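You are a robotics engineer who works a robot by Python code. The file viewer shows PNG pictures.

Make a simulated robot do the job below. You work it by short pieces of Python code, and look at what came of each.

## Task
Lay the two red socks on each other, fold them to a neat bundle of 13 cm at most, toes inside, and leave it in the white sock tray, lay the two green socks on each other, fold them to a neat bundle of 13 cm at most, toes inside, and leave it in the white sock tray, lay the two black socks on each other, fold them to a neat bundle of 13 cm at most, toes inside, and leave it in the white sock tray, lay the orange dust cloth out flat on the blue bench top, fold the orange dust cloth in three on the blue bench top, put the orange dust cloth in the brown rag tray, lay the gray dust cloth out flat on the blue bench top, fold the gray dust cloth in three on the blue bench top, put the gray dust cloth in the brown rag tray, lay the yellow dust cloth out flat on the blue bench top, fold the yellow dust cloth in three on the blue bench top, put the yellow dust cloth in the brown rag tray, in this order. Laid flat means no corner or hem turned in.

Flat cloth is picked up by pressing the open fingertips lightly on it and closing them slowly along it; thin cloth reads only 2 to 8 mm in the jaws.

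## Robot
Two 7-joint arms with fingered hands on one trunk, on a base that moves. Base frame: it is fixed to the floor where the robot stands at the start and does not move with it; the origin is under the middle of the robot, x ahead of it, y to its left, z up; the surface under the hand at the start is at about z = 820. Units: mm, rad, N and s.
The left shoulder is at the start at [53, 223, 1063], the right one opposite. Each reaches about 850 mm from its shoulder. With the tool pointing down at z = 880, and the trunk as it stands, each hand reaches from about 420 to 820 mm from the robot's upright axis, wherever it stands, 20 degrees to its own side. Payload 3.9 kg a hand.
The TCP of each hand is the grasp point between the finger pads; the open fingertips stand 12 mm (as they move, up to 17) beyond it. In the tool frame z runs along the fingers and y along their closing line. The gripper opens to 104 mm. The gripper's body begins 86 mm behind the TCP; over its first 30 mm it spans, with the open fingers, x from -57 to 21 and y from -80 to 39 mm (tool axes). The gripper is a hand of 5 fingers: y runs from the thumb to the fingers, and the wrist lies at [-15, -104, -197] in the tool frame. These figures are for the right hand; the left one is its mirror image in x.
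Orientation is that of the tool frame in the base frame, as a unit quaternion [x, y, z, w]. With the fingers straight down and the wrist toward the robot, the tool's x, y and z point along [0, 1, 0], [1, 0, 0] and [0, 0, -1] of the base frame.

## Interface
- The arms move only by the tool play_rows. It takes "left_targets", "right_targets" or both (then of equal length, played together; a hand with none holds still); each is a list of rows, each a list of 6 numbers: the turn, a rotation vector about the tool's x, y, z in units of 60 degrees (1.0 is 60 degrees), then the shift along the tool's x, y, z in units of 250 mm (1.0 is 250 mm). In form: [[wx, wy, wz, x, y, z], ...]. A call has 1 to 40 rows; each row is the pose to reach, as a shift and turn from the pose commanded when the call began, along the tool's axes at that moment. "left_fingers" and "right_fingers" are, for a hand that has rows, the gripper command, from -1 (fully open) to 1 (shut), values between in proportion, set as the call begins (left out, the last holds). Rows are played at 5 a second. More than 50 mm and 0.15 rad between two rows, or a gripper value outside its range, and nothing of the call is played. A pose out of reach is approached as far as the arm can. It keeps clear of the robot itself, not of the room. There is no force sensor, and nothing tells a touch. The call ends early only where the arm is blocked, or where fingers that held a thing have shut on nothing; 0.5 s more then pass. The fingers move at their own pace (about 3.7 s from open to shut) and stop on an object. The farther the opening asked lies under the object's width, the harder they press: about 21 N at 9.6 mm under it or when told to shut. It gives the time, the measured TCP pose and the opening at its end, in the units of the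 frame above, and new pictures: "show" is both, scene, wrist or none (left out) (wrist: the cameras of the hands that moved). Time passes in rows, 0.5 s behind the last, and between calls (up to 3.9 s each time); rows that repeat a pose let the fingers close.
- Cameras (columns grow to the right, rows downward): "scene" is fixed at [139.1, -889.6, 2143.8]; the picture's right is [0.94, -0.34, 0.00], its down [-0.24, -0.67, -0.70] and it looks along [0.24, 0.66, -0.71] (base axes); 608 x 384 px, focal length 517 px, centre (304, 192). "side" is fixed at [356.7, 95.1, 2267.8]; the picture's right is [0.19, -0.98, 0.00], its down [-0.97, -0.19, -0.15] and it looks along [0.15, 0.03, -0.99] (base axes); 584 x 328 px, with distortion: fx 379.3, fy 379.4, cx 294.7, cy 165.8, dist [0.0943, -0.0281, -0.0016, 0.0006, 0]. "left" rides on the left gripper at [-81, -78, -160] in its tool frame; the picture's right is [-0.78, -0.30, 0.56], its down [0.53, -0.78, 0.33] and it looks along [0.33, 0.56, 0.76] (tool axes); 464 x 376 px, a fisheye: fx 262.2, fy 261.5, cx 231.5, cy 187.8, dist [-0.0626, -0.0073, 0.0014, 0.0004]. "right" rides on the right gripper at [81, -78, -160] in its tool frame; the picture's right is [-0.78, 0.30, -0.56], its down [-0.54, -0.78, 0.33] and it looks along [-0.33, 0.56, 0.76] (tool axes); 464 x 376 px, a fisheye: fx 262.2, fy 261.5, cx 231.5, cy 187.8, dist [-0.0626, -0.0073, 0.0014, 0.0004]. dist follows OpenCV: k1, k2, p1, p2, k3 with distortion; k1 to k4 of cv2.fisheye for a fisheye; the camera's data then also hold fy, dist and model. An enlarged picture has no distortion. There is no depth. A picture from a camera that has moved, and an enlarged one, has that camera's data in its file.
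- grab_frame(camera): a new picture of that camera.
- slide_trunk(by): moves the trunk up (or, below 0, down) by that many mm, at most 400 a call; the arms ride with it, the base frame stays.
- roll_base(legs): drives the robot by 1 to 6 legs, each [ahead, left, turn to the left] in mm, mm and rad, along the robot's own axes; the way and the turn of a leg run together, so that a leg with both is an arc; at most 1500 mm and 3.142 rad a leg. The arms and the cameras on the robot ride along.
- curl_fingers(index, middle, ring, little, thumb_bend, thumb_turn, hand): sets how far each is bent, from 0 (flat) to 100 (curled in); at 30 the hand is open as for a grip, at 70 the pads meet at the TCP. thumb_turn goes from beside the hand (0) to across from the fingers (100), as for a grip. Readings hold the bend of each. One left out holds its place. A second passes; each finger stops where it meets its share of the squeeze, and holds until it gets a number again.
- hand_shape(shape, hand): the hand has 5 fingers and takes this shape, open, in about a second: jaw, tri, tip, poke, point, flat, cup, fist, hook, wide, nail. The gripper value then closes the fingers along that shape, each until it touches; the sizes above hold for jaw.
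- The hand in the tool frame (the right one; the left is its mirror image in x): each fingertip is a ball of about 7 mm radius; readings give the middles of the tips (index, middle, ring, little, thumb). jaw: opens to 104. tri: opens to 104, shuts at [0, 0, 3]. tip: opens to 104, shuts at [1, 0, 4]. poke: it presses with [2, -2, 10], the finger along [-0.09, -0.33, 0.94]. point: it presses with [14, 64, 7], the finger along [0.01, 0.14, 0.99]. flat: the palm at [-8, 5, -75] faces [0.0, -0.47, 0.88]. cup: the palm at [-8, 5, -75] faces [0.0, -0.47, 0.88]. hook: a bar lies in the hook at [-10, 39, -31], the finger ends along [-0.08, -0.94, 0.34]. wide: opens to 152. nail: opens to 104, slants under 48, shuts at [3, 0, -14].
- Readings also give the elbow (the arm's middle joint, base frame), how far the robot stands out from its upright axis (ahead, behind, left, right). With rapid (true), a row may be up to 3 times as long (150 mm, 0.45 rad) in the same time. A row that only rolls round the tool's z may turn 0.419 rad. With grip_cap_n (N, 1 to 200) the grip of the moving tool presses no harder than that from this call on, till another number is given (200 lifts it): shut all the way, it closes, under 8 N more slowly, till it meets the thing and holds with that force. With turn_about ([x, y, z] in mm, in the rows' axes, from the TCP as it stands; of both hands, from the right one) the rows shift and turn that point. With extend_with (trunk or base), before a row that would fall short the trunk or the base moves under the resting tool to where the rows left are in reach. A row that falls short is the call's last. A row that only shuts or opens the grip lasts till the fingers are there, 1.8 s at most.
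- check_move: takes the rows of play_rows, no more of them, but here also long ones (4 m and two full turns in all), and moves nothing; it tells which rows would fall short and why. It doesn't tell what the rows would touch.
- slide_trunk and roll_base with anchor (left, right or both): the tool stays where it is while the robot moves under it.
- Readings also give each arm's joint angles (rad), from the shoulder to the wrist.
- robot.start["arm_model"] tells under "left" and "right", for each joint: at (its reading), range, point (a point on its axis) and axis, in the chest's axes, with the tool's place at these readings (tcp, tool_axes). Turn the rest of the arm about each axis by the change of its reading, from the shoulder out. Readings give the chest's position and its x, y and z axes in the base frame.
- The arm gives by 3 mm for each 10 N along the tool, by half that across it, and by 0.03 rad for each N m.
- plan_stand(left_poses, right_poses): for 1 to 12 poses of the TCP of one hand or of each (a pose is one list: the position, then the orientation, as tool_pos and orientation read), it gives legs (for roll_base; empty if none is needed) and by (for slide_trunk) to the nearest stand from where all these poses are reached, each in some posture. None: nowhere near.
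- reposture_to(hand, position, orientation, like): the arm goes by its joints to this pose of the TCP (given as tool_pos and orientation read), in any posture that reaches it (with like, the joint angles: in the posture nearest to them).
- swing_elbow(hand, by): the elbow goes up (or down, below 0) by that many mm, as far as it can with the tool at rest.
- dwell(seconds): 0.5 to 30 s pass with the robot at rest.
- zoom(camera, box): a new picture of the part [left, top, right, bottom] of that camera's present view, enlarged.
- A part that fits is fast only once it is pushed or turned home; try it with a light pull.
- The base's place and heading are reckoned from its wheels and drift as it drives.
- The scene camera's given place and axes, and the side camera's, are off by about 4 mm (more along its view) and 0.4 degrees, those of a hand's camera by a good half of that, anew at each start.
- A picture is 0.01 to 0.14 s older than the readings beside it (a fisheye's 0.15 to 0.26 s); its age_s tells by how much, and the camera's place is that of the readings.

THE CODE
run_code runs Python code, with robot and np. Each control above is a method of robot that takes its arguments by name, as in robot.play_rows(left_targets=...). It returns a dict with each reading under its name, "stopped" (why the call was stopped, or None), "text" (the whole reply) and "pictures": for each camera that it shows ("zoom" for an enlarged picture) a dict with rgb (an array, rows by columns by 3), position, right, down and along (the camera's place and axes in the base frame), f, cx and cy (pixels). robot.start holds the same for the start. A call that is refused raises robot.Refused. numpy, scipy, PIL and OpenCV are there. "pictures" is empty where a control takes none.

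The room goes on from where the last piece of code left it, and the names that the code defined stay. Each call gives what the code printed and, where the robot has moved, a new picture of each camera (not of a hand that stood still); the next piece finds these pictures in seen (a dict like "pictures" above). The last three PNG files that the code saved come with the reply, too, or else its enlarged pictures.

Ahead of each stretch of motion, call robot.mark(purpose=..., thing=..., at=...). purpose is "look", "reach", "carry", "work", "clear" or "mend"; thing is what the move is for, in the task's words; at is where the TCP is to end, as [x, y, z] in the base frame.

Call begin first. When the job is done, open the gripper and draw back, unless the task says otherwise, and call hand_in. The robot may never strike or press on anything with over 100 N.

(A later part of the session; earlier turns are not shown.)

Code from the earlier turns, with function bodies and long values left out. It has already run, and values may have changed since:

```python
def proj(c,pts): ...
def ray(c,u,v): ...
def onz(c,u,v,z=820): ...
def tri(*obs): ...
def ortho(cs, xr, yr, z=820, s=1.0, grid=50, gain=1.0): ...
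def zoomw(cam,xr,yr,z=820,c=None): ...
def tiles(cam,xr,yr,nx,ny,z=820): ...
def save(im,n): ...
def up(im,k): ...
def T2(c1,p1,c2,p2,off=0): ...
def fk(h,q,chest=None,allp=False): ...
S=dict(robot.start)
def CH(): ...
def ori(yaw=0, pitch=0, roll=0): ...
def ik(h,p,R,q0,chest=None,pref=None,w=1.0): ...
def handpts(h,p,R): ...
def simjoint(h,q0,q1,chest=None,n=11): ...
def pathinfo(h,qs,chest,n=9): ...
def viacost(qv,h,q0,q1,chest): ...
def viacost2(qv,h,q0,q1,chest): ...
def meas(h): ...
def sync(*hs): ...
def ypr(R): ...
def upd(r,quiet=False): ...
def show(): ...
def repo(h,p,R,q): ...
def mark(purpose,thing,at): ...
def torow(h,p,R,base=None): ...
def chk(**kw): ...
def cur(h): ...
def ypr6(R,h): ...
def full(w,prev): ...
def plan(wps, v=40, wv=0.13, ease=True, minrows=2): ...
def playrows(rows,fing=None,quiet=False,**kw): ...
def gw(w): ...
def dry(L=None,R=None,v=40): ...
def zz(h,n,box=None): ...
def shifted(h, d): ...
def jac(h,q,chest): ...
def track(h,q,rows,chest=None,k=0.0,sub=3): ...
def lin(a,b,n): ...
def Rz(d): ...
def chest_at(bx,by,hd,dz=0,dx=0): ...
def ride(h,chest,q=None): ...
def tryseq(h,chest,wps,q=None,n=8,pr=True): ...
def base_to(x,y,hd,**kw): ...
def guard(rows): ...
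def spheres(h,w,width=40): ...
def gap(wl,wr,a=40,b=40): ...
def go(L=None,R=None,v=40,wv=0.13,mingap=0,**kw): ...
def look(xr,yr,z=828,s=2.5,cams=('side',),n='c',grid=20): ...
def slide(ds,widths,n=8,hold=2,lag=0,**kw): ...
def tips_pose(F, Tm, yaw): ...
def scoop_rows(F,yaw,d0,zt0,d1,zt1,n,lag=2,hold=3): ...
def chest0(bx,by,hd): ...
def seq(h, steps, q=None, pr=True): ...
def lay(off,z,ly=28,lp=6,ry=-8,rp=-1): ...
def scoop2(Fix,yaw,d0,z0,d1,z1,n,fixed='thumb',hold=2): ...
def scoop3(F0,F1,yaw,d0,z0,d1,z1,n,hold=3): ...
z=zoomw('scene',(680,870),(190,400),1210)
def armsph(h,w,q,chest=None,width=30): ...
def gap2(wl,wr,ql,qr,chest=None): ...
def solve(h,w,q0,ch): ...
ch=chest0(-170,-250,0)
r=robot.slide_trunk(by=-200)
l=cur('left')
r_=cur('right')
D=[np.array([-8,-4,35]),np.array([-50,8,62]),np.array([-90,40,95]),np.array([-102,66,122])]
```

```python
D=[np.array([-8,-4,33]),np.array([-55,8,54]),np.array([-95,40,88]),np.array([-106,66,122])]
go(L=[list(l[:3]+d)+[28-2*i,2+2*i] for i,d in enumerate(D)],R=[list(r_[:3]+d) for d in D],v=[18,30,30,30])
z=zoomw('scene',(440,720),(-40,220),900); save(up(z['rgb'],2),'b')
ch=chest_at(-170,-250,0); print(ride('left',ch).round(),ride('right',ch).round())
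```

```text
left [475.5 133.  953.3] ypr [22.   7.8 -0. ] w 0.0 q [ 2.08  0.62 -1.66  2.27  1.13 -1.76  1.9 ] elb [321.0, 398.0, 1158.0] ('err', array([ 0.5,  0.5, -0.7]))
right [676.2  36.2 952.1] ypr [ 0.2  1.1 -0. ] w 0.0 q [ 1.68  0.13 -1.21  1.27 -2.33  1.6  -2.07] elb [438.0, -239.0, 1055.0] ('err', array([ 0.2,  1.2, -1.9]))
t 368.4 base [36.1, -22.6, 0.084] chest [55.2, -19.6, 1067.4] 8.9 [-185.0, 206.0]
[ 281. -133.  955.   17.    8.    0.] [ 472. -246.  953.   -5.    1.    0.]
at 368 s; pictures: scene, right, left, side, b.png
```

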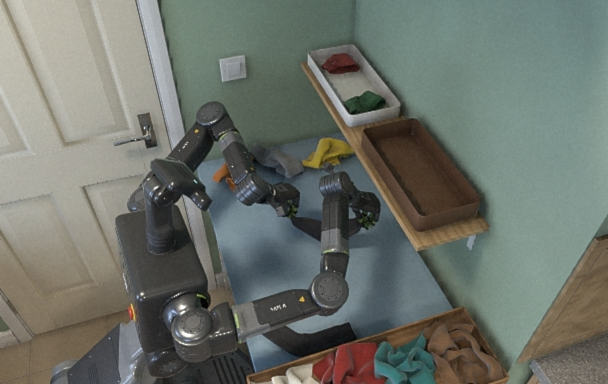

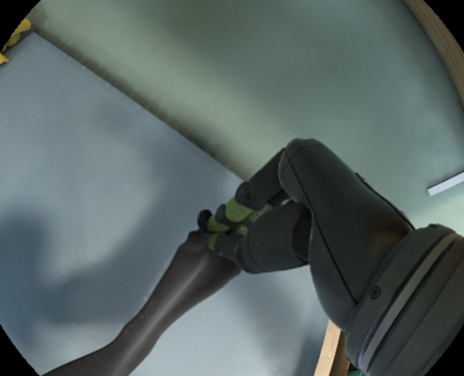

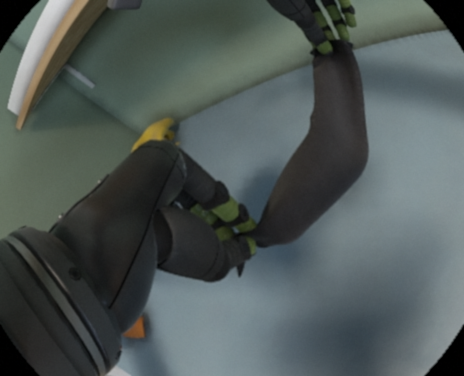

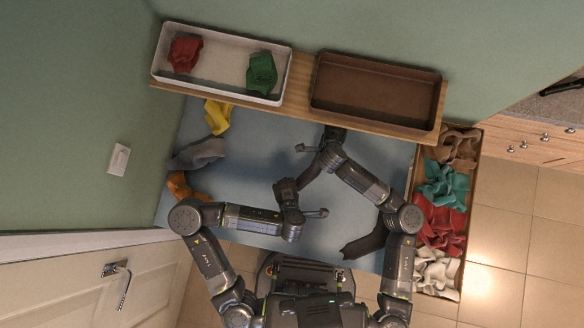

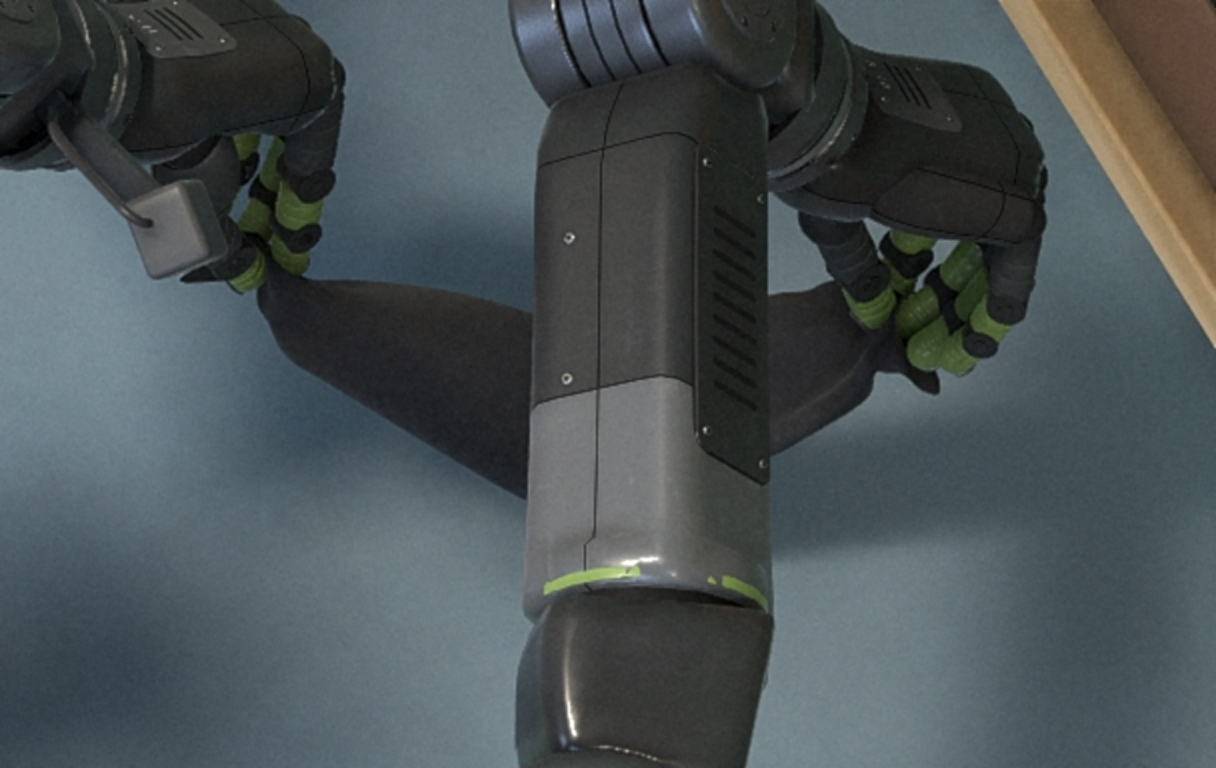

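```python
base_to(-170,-245,0)
look((240,560),(-320,-60),z=824,cams=('side','left','right'),s=2,n='c')
gl=robot.grab_frame(camera='left')['pictures']['left']; zl=zz('left','a',[230,20,450,260])
zs=zoomw('side',(260,560),(-320,-80),870); save(up(zs['rgb'],2),'b')
```

```text
left [ 278.9 -125.4  953. ] ypr [17.   7.8  0.1] w 0.0 q [ 2.08  0.62 -1.66  2.27  1.13 -1.76  1.9 ] elb [148.0, 152.0, 1158.0] ('err', array([0., 0., 0.]))
right [ 470.6 -239.5  951.7] ypr [-4.9  1.1 -0. ] w 0.0 q [ 1.68  0.13 -1.21  1.27 -2.33  1.6  -2.07] elb [209.0, -493.0, 1055.0] ('err', array([0., 0., 0.]))
t 371.2 base [-173.1, -242.1, -0.01] chest [-153.2, -240.7, 1067.4] 8.9 [-185.0, 206.0]
at 371 s; pictures: scene, right, left, side, c.png, a.png, b.png
```

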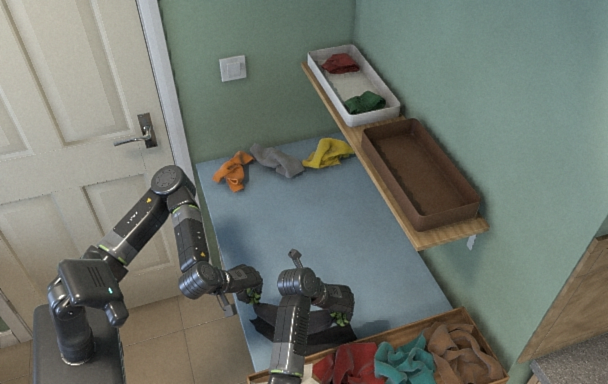

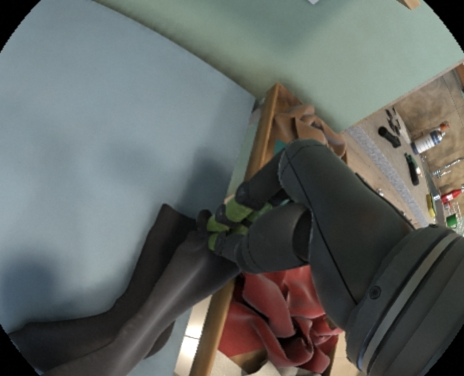

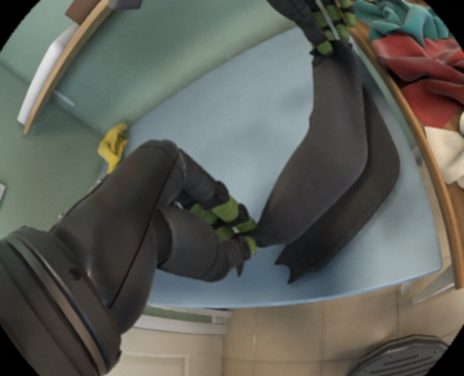

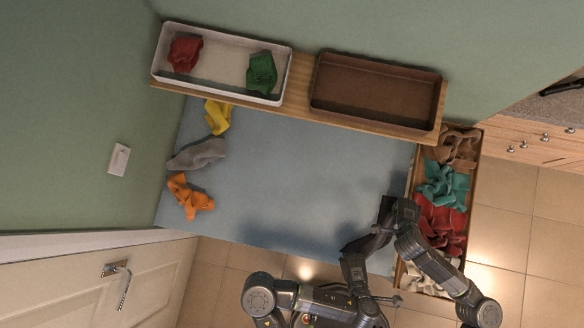

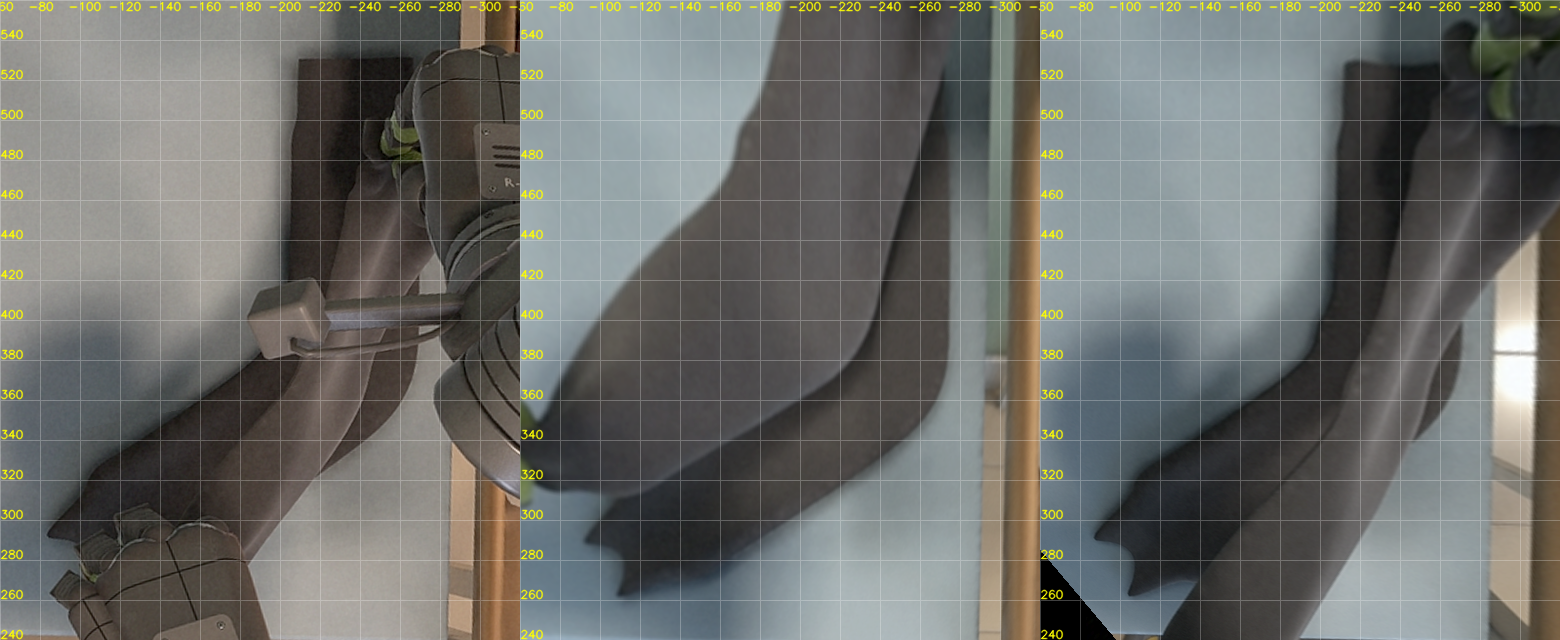

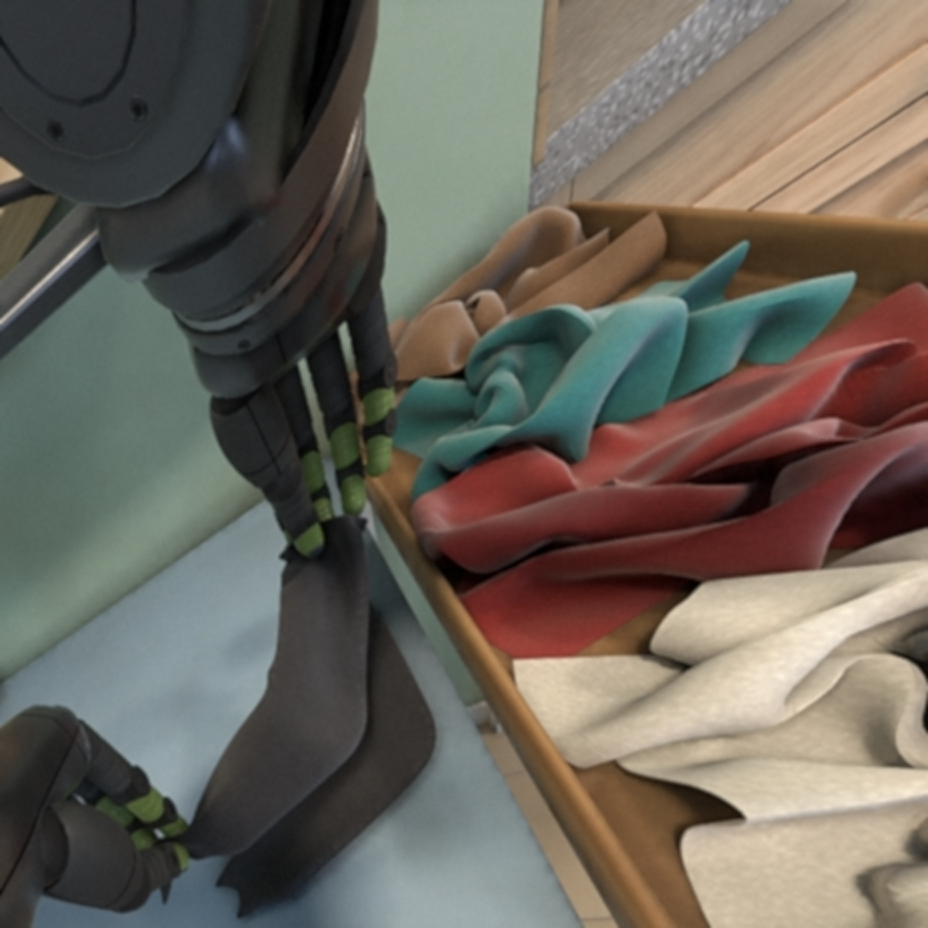

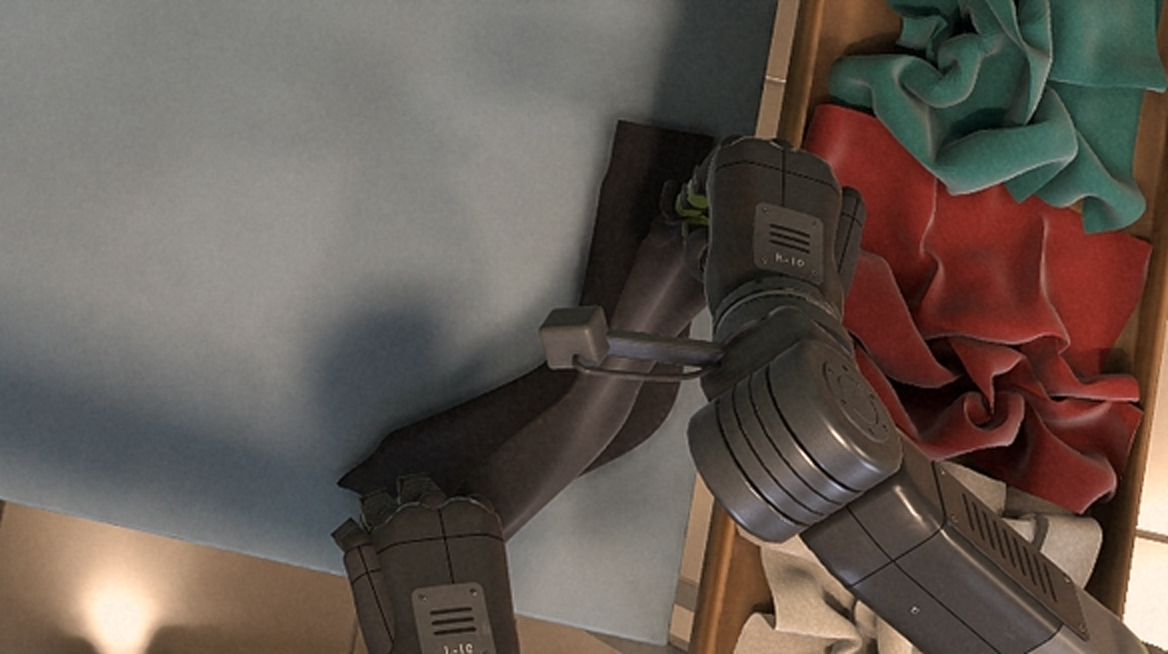

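```python
go(L=[[279,-165,962,16,9,0],[279,-186,952,16,9,0],[279,-187,936,17,8,0]],R=[[482,-241,915,-1,1,-12],[488,-243,887,0,1,-18],[488,-243,870,0,1,-18]],v=[20,14,10])
look((240,560),(-320,-60),z=826,cams=('side','left','right'),s=2,n='c')
zl=zz('left','a',[230,20,450,260])
```

```text
left [ 278.4 -187.4  936.2] ypr [17.   8.  -0.2] w 0.0 q [ 2.09  0.39 -1.72  2.17  1.15 -1.75  2.04] elb [177.0, 86.0, 1170.0] ('err', array([-0.6, -0.4,  0.2]))
right [ 487.7 -243.1  870.6] ypr [ -0.1   1.  -17.9] w 0.0 q [ 1.64  0.   -1.42  1.07 -2.43  1.54 -2.22] elb [209.0, -449.0, 1038.0] ('err', array([-0.3, -0.1,  0.6]))
t 373.4 base [-173.1, -242.0, -0.01] chest [-152.9, -241.0, 1066.5] 9.0 [-185.0, 206.0]
at 373 s; pictures: scene, right, left, side, c.png, a.png
```

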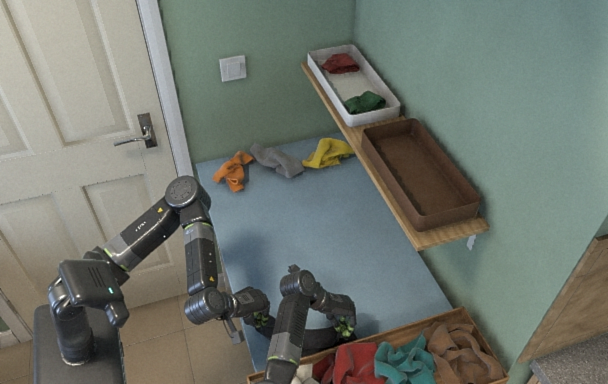

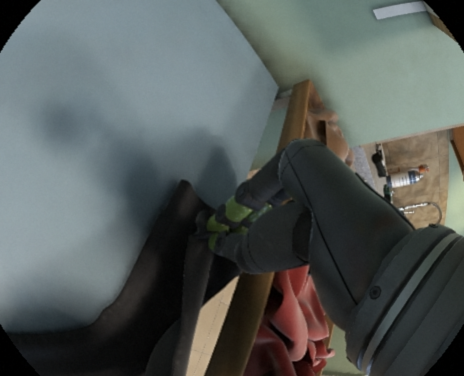

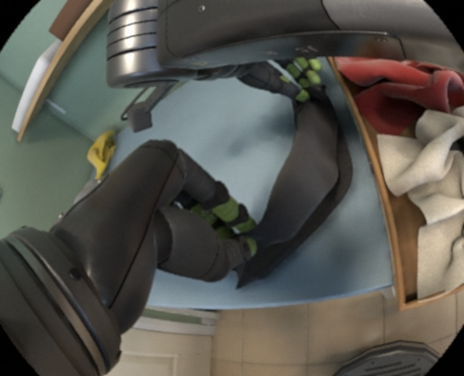

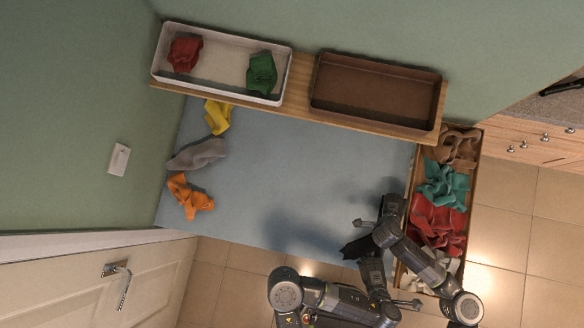

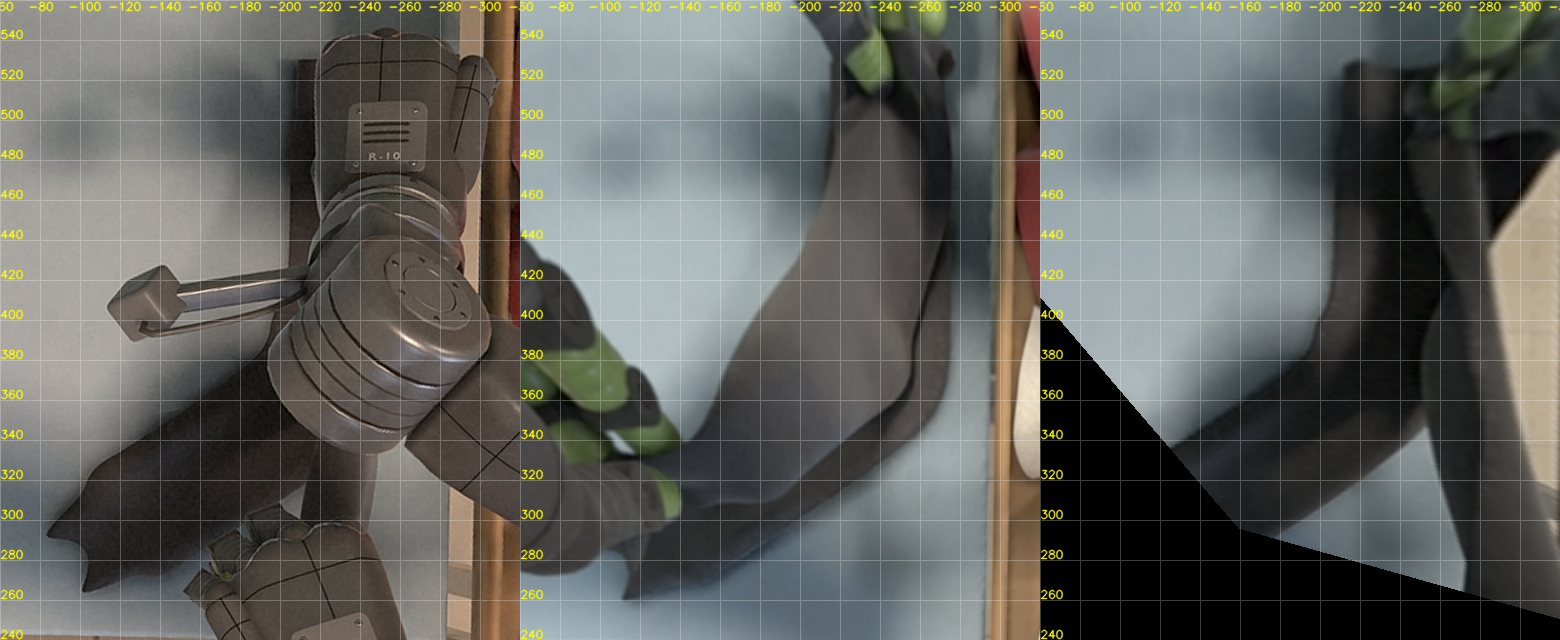

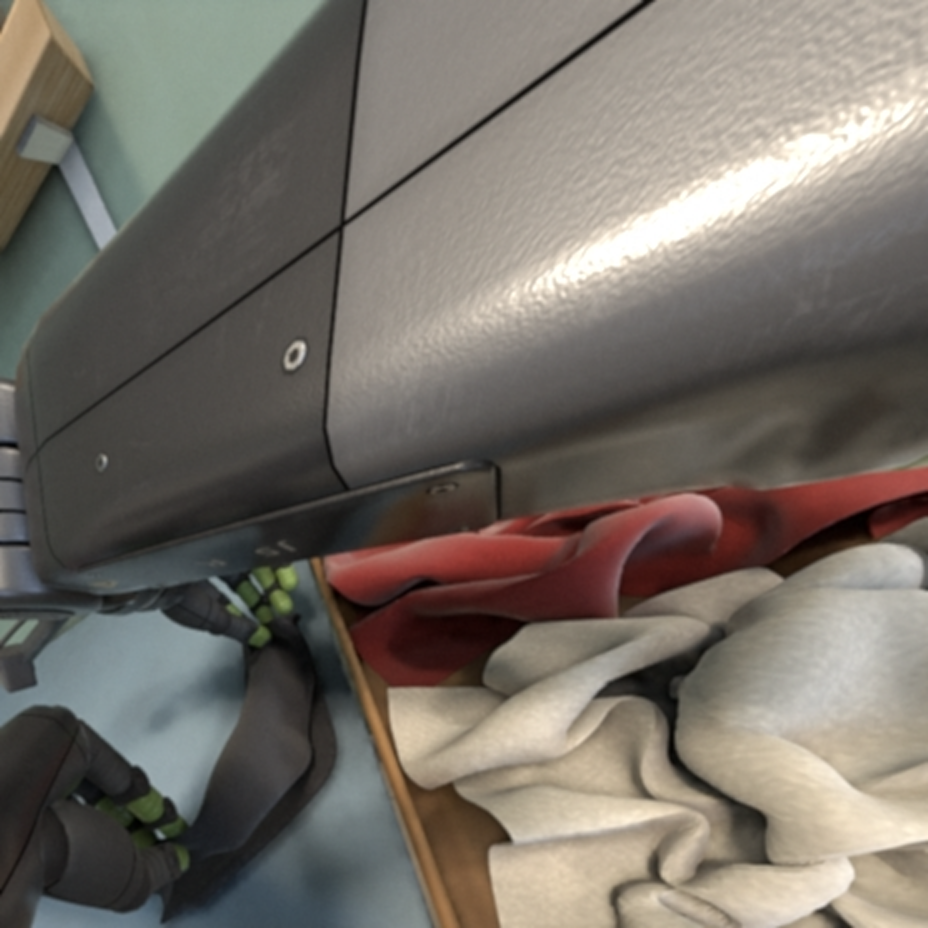

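```python
go(L=[[272,-199,934,17,8,0],[273,-188,918,20,7,0],[280,-163,898,24,6,0],[289,-138,868,28,4,0],[293,-127,840,30,2,0]],
   R=[[487,-245,868],[488,-245,858],[489,-244,851],[490,-242,847],[490,-241,844]],v=12)
look((240,560),(-320,-60),z=828,cams=('side','left','right'),s=2,n='c')
zz('right','b');
```

```text
left [ 292.8 -126.9  840.3] ypr [29.7  2.3 -0. ] w 0.0 q [ 1.91  0.51 -1.87  2.14  1.02 -1.7   2.17] elb [176.0, 123.0, 1112.0] ('err', array([-0.2,  0.1,  0.3]))
right [ 489.4 -240.9  844. ] ypr [ -0.1   1.  -17.9] w 0.0 q [ 1.6  -0.   -1.45  1.05 -2.45  1.5  -2.2 ] elb [207.0, -445.0, 1026.0] ('err', array([-0.6,  0.1,  0. ]))
t 376.5 base [-173.1, -242.1, -0.01] chest [-153.6, -240.8, 1068.4] 8.8 [-185.0, 206.0]
at 377 s; pictures: scene, right, left, side, c.png, b.png
```

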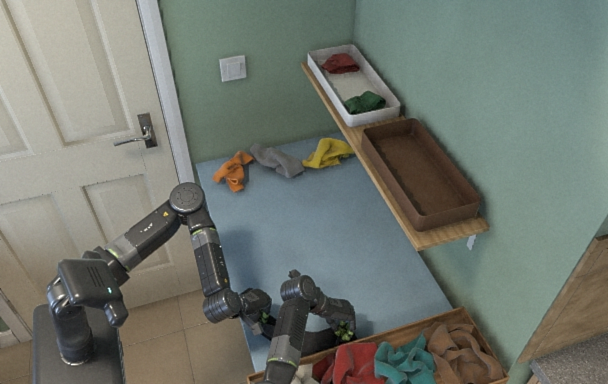

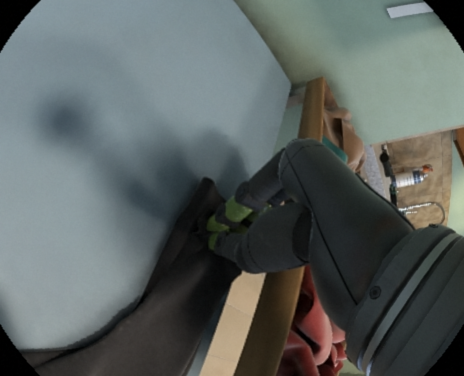

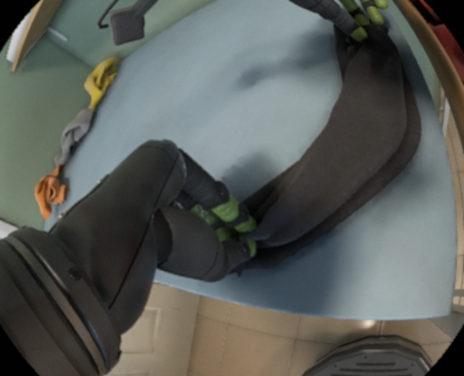

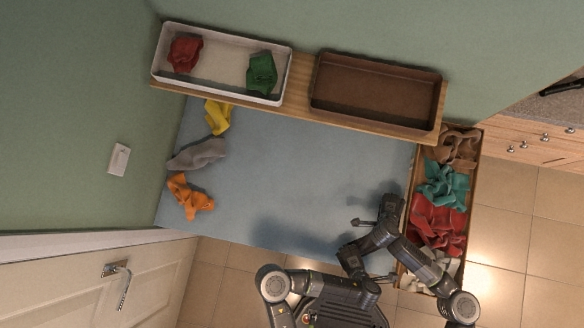

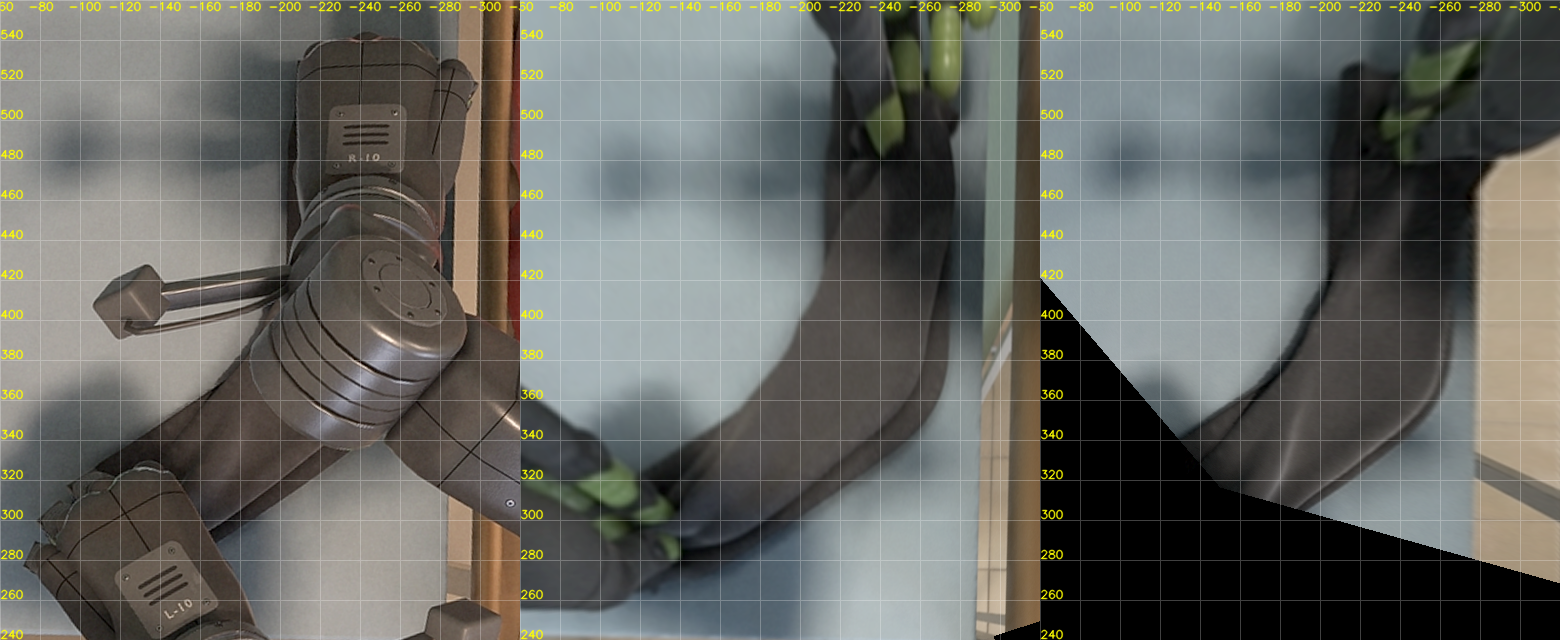

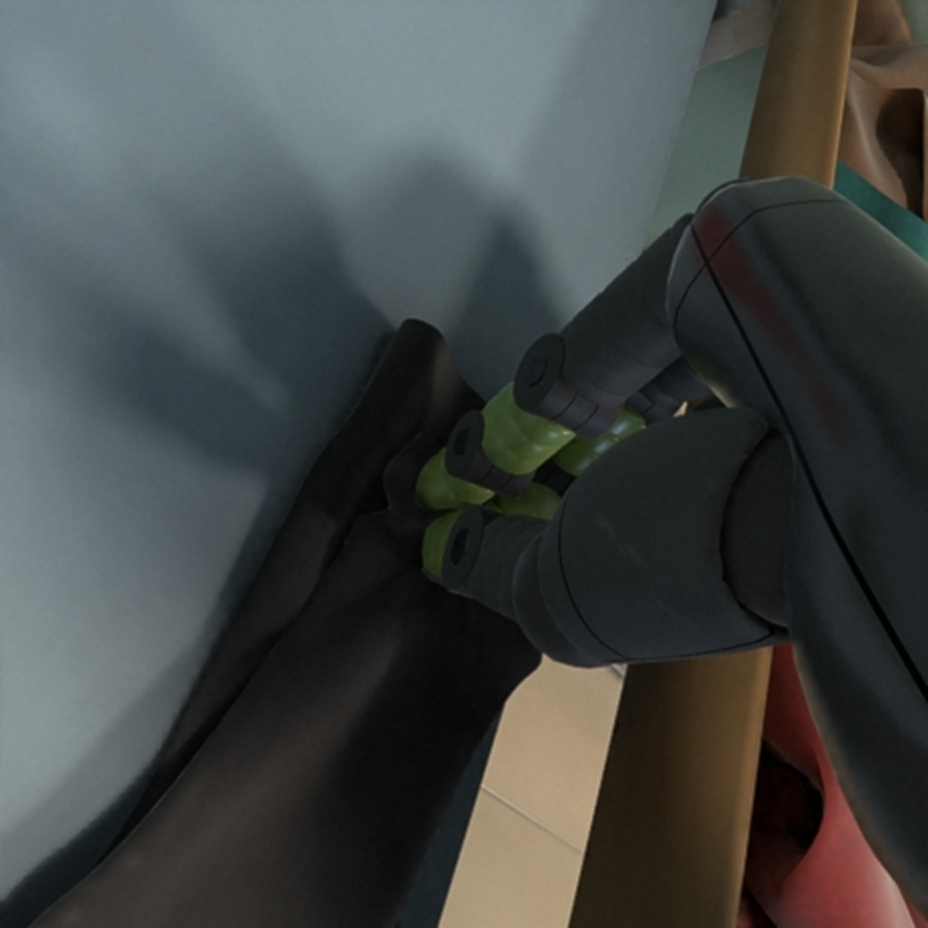

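```python
slide({'left':[0,0,1.5],'right':[3,14,-1]},{'left':38,'right':34},n=6,hold=1,lag=0,quiet=True)
mark('reach','black socks',[290,-124,833])
go(L=[[292,-126,863,28,2,0],[286,-116,880,-15,4,0],[284,-112,872,-55,5,0]],R=[[506,-236,880,0,1,-15],[480,-290,960,-4,2,-6],[385,-470,980,-8,2,0]],v=[16,36,42],wv=0.14,wl=44,wr=30)
look((240,560),(-320,-60),z=828,cams=('side','left','scene'),s=2,n='c');
look((240,340),(-170,-70),z=826,cams=('left','scene'),s=5,n='b',grid=10);
zz('left','a');
```

```text
left [ 284.5 -113.2  872.4] ypr [-55.    5.3   0.1] w 42.9 q [ 2.02  1.02 -1.93  2.13  1.5  -0.67  0.2 ] elb [67.0, 250.0, 1110.0] ('err', array([ 0.5, -1.2,  0.4]))
right [ 384.3 -470.6  979.3] ypr [-7.9  2.  -0.2] w 31.4 q [ 1.75  0.87 -1.24  1.88 -2.06  1.59 -2.08] elb [106.0, -704.0, 1075.0] ('err', array([-0.7, -0.6, -0.7]))
t 382.1 base [-173.1, -242.0, -0.01] chest [-154.4, -241.5, 1068.2] 8.8 [-185.0, 206.0]
at 382 s; pictures: scene, right, left, side, c.png, b.png, a.png
```

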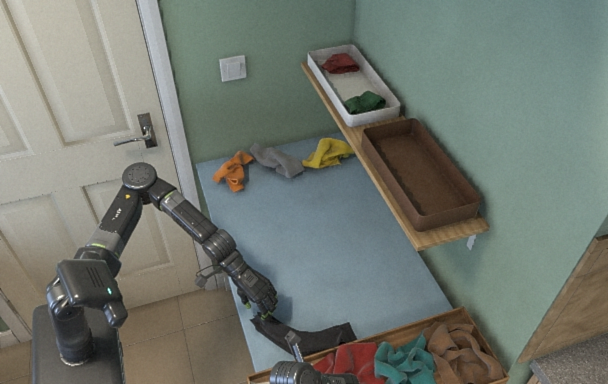

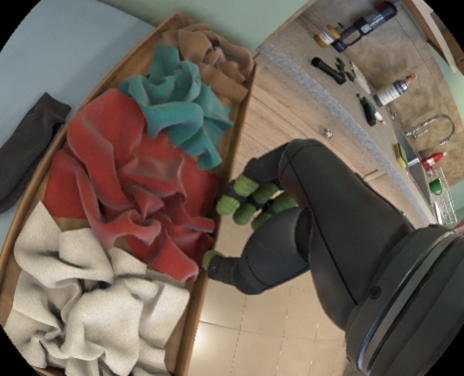

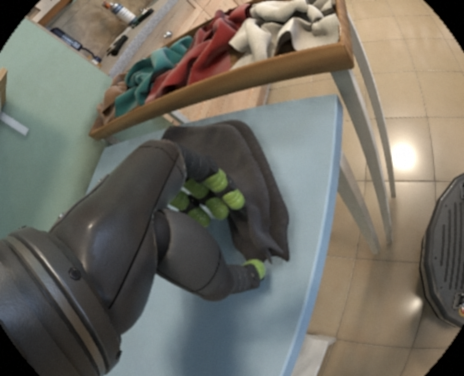

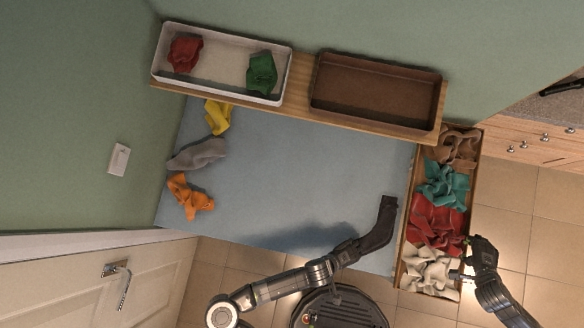

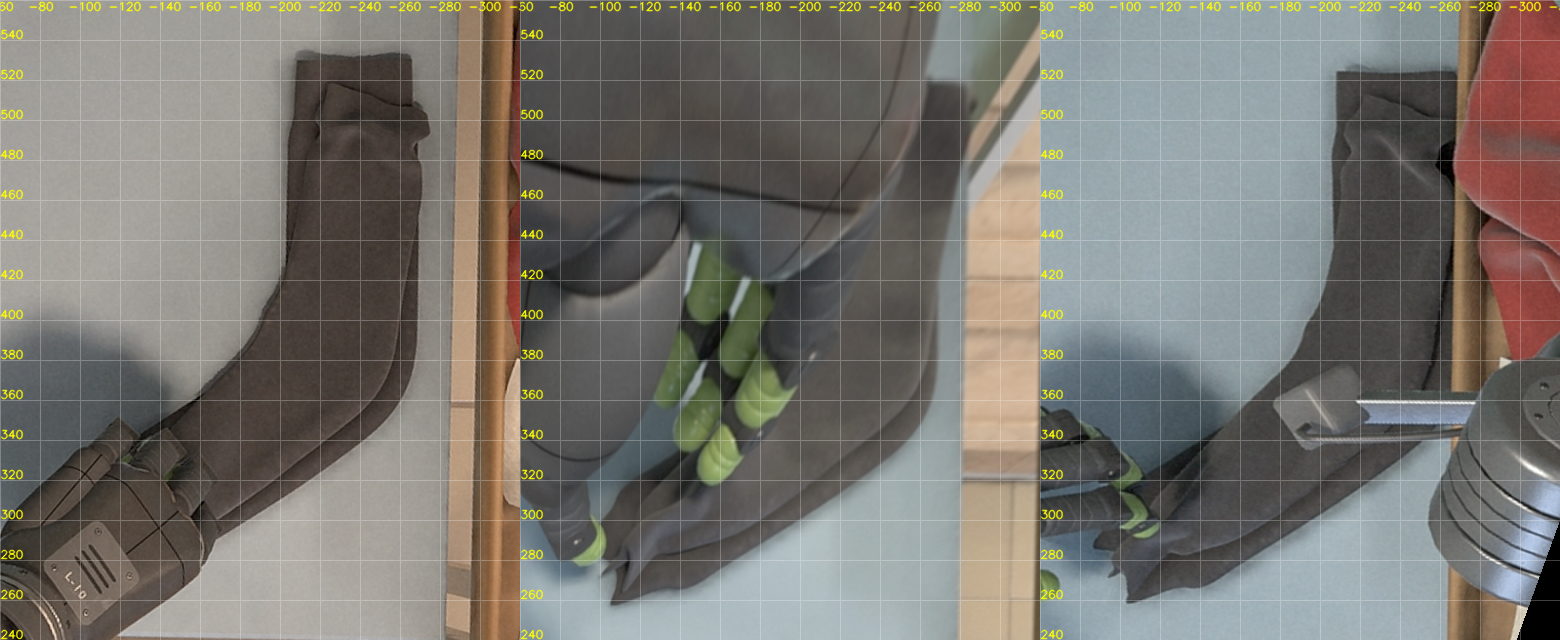

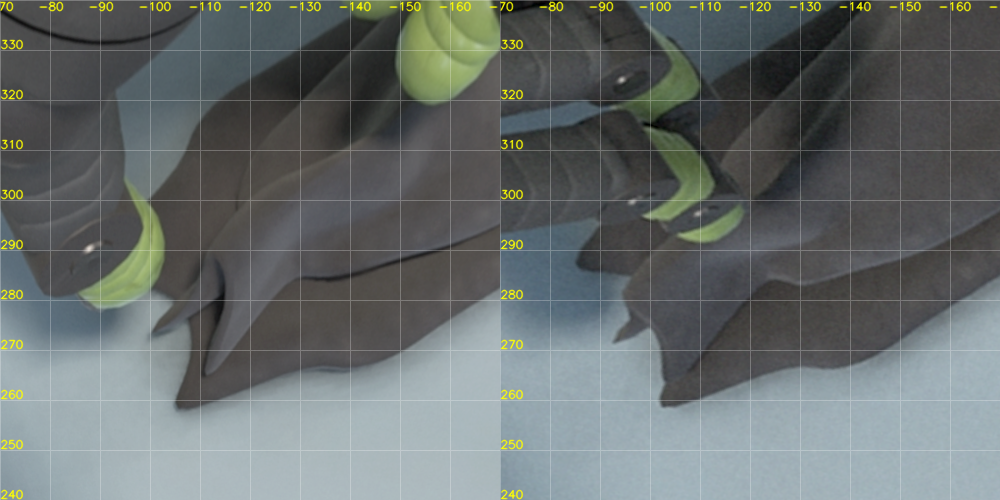

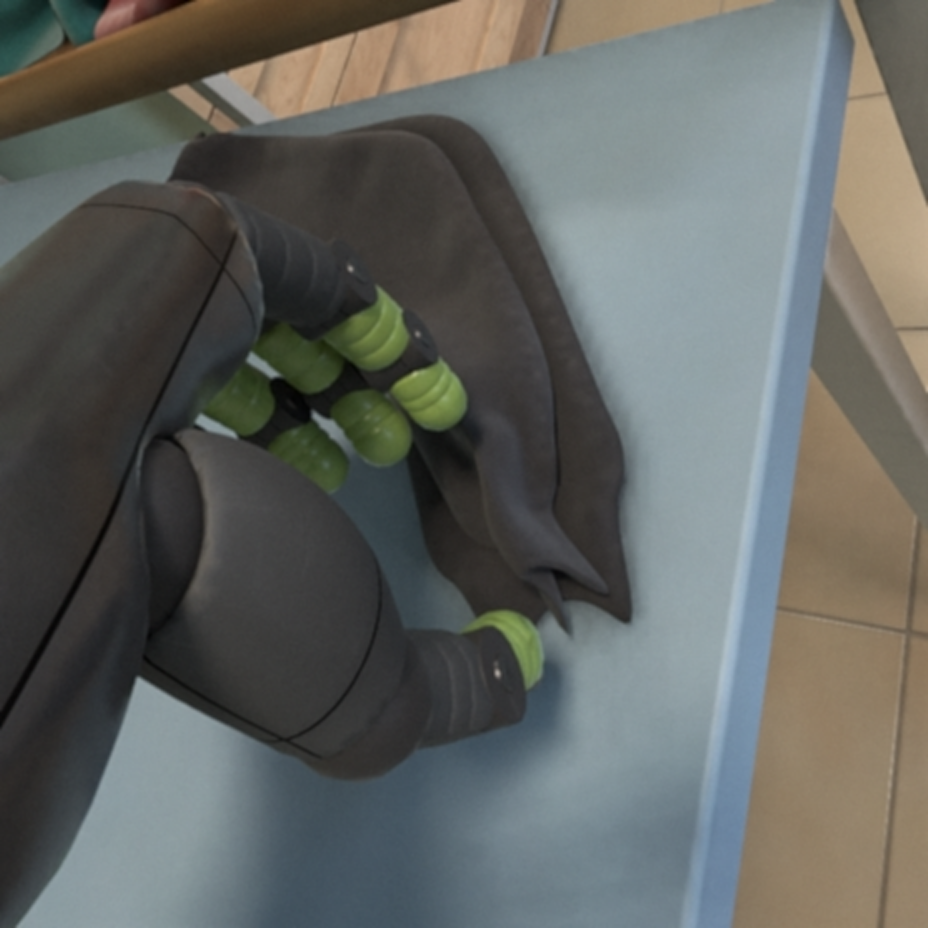

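```python
u=np.array([np.cos(np.radians(-55)),np.sin(np.radians(-55))]); N0=np.array([278,-106.])
rows=scoop3([*(N0+u*46),833],[*(N0+u*34),832.5],-55,59,826.3,18,827.5,7,hold=2); print(rows[[0,-1]].round(1))
go(L=[[*rows[0][:2],848],list(rows[0])],v=[16,8],wl=45)
playrows({'left':rows[1:]},{'left':1})
print(S['left_fingertips'])
mark('work','black socks',[385,-212,853])
c=cur('left')
go(L=[[c[0]+1,c[1]-1,850,-55,10,0],[c[0]+8,c[1]-11,870,-55,0,0]],v=12)
zz('left','a');
z=zoomw('scene',(250,400),(-240,-70),845); save(up(z['rgb'],2),'b')
look((240,560),(-320,-60),z=828,cams=('side','scene'),s=2.2,n='c');
```

```text
[[ 287.2 -119.2  833.1  -55.     6.5    0. ]
 [ 291.8 -125.7  833.4  -55.    15.5    0. ]]
left [ 286.7 -120.3  835.3] ypr [-55.1   6.4   0.1] w 44.9 q [ 1.94  1.   -1.98  2.12  1.36 -0.57  0.27] elb [77.0, 245.0, 1097.0] ('err', array([-0.5, -1.1,  2.2]))
right [ 384.  -470.7  979.7] ypr [-7.9  2.  -0.2] w 31.4 q [ 1.75  0.87 -1.24  1.88 -2.06  1.59 -2.08] elb [106.0, -704.0, 1075.0] ('err', array([-1. , -0.7, -0.3]))
t 383.4 base [-173.1, -242.1, -0.01] chest [-154.8, -241.7, 1067.8] 8.8 [-185.0, 206.0]
left [ 291.8 -126.8  836.4] ypr [-55.1  15.7   0. ] w 0.0 q [ 1.86  1.06 -1.96  2.14  1.22 -0.41  0.31] elb [62.0, 257.0, 1078.0] ('err', array([-0. , -1.1,  3. ]))
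right [ 384.5 -470.6  979.4] ypr [-7.9  2.   0.2] w 31.4 q [ 1.75  0.87 -1.24  1.88 -2.06  1.58 -2.08] elb [105.0, -705.0, 1074.0] ('err', array([-0.5, -0.6, -0.6]))
t 385.7 base [-173.1, -242.1, -0.01] chest [-154.9, -241.4, 1067.7] 8.8 [-185.0, 206.0]
[[-7.3, 1.9, 3.7], [11.2, 2.3, 4.2], [27.7, 0.2, 0.7], [43.2, 0.6, -12.5], [-0.1, -12.0, 3.9]]
left [ 299.6 -136.6  869.6] ypr [-55.2   0.3   0.2] w 0.0 q [ 2.06  0.87 -1.96  2.04  1.55 -0.72  0.24] elb [103.0, 217.0, 1128.0] ('err', array([-0.2,  0.1, -0.4]))
right [ 384.4 -471.   979.5] ypr [-7.9  1.9  0.3] w 31.4 q [ 1.75  0.87 -1.24  1.88 -2.06  1.58 -2.08] elb [106.0, -705.0, 1074.0] ('err', array([-0.6, -1. , -0.5]))
t 388.0 base [-173.1, -242.0, -0.01] chest [-153.6, -241.8, 1066.5] 8.9 [-185.0, 206.0]
at 388 s; pictures: scene, left, side, a.png, b.png, c.png
```

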